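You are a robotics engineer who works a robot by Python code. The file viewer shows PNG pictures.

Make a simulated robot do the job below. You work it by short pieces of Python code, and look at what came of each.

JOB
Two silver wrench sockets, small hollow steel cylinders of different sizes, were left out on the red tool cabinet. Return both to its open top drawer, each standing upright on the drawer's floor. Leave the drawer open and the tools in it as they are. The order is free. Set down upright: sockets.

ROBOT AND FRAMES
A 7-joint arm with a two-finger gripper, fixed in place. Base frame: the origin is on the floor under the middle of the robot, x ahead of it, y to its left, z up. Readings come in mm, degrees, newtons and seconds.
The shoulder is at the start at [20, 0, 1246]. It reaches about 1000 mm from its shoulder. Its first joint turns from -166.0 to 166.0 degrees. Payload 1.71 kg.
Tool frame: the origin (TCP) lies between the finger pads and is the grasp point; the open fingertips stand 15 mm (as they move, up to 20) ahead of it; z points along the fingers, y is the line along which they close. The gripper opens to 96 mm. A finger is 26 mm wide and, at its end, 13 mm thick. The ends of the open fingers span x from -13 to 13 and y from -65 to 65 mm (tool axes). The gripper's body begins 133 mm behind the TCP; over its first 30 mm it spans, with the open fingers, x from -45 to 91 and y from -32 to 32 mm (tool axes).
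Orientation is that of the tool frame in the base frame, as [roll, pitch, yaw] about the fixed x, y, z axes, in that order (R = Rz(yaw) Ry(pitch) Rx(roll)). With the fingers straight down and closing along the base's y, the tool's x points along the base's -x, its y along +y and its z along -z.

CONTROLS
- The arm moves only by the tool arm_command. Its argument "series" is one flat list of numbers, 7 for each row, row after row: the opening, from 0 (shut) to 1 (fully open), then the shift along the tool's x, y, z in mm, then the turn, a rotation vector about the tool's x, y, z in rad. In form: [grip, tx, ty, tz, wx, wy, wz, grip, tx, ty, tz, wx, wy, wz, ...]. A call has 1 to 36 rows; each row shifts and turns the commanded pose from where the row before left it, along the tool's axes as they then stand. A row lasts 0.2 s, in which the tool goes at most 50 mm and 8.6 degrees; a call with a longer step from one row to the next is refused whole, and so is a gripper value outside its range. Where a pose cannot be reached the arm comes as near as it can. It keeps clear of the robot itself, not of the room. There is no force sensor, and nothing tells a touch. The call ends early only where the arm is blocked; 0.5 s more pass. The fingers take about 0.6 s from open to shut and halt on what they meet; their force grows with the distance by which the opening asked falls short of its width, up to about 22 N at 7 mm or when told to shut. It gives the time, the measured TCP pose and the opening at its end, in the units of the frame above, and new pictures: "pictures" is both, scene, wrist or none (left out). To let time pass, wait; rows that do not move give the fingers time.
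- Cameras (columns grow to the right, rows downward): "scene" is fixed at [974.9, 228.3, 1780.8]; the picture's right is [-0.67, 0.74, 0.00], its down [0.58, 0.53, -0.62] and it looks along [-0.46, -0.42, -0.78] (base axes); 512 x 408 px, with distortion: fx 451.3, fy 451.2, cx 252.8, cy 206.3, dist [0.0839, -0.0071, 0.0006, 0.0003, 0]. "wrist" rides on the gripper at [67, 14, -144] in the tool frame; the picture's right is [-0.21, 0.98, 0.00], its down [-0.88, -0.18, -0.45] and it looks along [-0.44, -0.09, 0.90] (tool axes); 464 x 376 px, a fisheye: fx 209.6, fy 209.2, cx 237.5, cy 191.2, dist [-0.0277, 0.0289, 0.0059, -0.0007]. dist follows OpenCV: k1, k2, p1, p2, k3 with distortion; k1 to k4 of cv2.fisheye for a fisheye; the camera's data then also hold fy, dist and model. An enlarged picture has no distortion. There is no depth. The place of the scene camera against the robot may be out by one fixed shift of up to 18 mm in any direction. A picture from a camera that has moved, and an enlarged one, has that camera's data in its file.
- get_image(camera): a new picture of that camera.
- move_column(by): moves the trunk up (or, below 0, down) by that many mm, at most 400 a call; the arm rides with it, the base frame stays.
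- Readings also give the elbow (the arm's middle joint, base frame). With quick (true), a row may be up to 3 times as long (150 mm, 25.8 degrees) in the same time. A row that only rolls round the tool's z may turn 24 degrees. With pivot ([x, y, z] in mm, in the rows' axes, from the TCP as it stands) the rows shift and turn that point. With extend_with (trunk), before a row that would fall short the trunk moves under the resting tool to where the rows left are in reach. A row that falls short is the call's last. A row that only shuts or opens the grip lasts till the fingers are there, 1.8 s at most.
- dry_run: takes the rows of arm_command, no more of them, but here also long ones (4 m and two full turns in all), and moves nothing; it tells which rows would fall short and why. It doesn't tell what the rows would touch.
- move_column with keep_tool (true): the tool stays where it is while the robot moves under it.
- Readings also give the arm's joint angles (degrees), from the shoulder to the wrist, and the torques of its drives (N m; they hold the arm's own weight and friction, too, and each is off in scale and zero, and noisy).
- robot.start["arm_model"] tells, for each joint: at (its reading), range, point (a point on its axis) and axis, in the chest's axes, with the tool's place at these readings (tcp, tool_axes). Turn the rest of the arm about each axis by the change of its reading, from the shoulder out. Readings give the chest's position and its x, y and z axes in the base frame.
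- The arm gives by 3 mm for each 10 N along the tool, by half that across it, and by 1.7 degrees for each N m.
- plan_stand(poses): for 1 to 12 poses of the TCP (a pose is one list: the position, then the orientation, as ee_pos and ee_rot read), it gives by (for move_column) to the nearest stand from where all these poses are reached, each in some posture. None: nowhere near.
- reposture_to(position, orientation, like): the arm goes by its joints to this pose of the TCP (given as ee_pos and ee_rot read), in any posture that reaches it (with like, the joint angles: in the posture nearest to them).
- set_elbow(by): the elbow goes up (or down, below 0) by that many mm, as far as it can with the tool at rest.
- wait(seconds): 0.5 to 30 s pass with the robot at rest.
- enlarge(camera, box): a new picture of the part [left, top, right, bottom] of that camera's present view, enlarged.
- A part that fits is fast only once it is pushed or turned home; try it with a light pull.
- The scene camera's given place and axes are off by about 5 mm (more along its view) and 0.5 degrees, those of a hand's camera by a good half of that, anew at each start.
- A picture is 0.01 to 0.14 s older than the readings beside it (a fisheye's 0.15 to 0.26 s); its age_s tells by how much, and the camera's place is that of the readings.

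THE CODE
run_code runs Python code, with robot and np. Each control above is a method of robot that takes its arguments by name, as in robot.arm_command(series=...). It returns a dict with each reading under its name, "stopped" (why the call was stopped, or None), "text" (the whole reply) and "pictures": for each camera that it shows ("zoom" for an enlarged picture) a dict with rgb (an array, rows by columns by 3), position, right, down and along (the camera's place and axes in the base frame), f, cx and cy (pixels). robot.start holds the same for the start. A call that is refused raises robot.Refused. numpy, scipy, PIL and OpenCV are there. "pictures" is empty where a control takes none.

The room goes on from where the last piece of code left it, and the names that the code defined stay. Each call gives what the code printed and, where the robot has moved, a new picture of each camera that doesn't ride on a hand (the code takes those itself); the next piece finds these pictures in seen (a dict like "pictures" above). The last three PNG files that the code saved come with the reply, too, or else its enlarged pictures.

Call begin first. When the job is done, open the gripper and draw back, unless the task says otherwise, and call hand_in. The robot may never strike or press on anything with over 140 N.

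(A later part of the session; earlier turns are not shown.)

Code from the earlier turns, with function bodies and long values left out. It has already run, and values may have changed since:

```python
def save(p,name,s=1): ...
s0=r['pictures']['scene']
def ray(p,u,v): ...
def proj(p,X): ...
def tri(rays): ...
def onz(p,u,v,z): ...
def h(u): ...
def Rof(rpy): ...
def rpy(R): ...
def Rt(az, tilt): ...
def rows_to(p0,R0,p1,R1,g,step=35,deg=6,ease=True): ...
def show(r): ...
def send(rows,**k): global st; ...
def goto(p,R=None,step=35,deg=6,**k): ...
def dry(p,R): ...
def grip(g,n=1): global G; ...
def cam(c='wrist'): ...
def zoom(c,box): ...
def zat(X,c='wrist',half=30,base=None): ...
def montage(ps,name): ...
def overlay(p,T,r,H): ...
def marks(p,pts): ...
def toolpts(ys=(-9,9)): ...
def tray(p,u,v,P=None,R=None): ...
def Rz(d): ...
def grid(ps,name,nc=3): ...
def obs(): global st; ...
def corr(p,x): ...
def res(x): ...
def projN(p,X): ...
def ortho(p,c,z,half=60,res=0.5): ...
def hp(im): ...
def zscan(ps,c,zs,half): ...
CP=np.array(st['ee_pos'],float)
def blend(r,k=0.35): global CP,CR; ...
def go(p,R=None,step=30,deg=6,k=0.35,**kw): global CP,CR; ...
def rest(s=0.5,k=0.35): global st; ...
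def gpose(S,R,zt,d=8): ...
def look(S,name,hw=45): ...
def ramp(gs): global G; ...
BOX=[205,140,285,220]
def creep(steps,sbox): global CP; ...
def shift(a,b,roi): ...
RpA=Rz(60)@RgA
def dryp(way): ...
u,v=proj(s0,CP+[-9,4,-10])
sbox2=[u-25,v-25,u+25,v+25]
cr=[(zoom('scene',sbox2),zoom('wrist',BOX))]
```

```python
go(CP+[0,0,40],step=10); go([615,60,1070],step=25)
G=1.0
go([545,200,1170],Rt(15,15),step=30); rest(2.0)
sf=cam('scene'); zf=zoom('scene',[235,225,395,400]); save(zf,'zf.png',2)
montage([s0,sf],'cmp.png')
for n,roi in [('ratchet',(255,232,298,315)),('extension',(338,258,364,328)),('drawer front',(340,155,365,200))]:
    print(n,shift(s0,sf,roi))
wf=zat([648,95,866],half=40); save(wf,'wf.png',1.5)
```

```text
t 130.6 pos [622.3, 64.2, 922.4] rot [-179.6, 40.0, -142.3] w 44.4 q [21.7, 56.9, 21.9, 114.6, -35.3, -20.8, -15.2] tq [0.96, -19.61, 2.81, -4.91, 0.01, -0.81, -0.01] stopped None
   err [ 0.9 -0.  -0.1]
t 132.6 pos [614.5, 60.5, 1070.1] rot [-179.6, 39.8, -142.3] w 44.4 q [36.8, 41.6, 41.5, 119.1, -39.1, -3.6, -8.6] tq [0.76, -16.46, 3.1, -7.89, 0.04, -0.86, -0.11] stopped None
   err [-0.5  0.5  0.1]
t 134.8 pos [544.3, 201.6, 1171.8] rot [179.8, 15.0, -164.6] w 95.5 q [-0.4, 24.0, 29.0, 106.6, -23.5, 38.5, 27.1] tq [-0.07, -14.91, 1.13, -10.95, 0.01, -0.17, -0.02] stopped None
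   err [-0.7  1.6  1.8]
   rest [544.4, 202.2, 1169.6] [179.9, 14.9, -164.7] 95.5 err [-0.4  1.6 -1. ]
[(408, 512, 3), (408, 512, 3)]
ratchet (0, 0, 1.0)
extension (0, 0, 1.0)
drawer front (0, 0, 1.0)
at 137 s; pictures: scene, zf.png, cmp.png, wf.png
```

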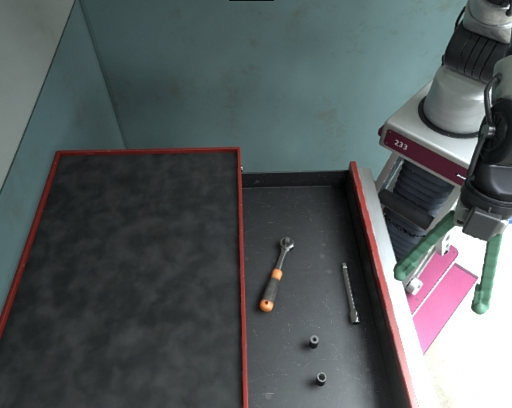

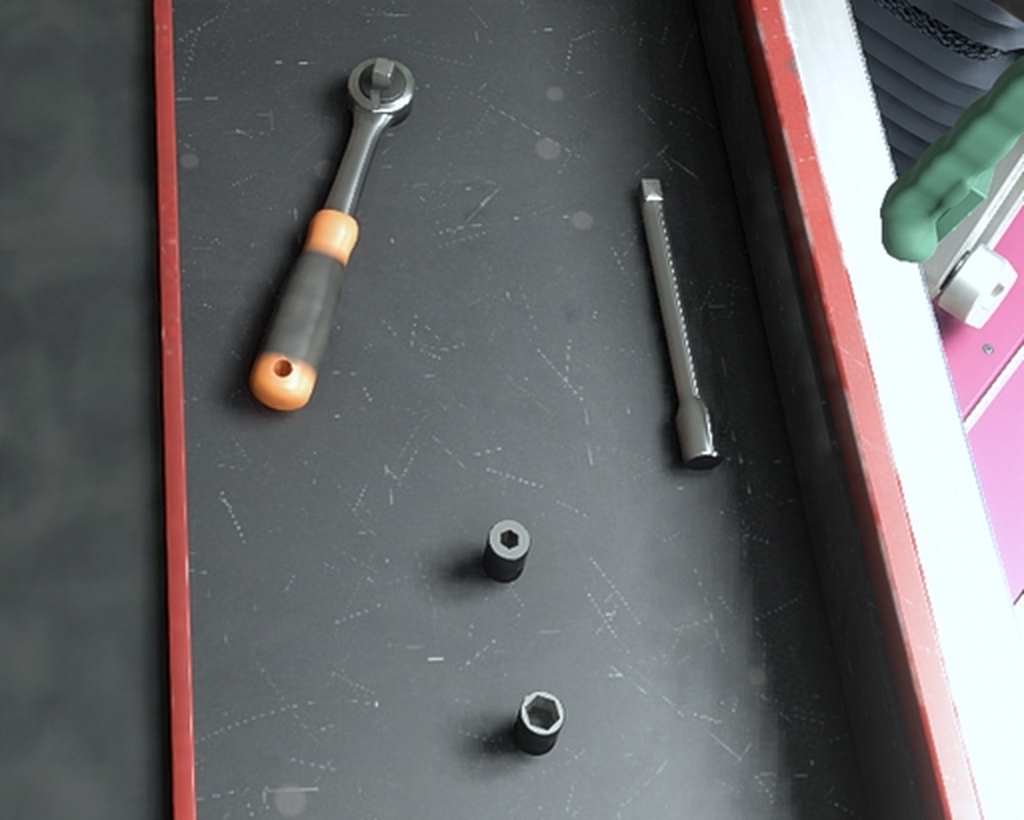

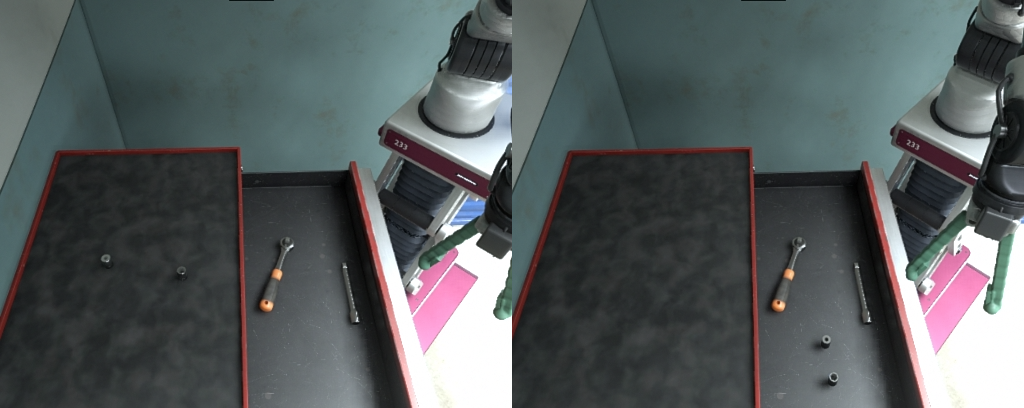

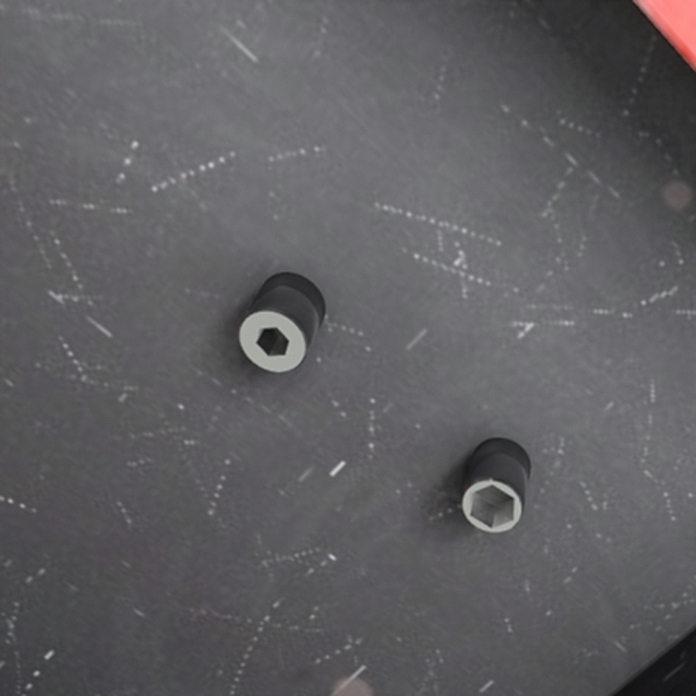

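Request:
hand_in()

```text
Handed in.
```

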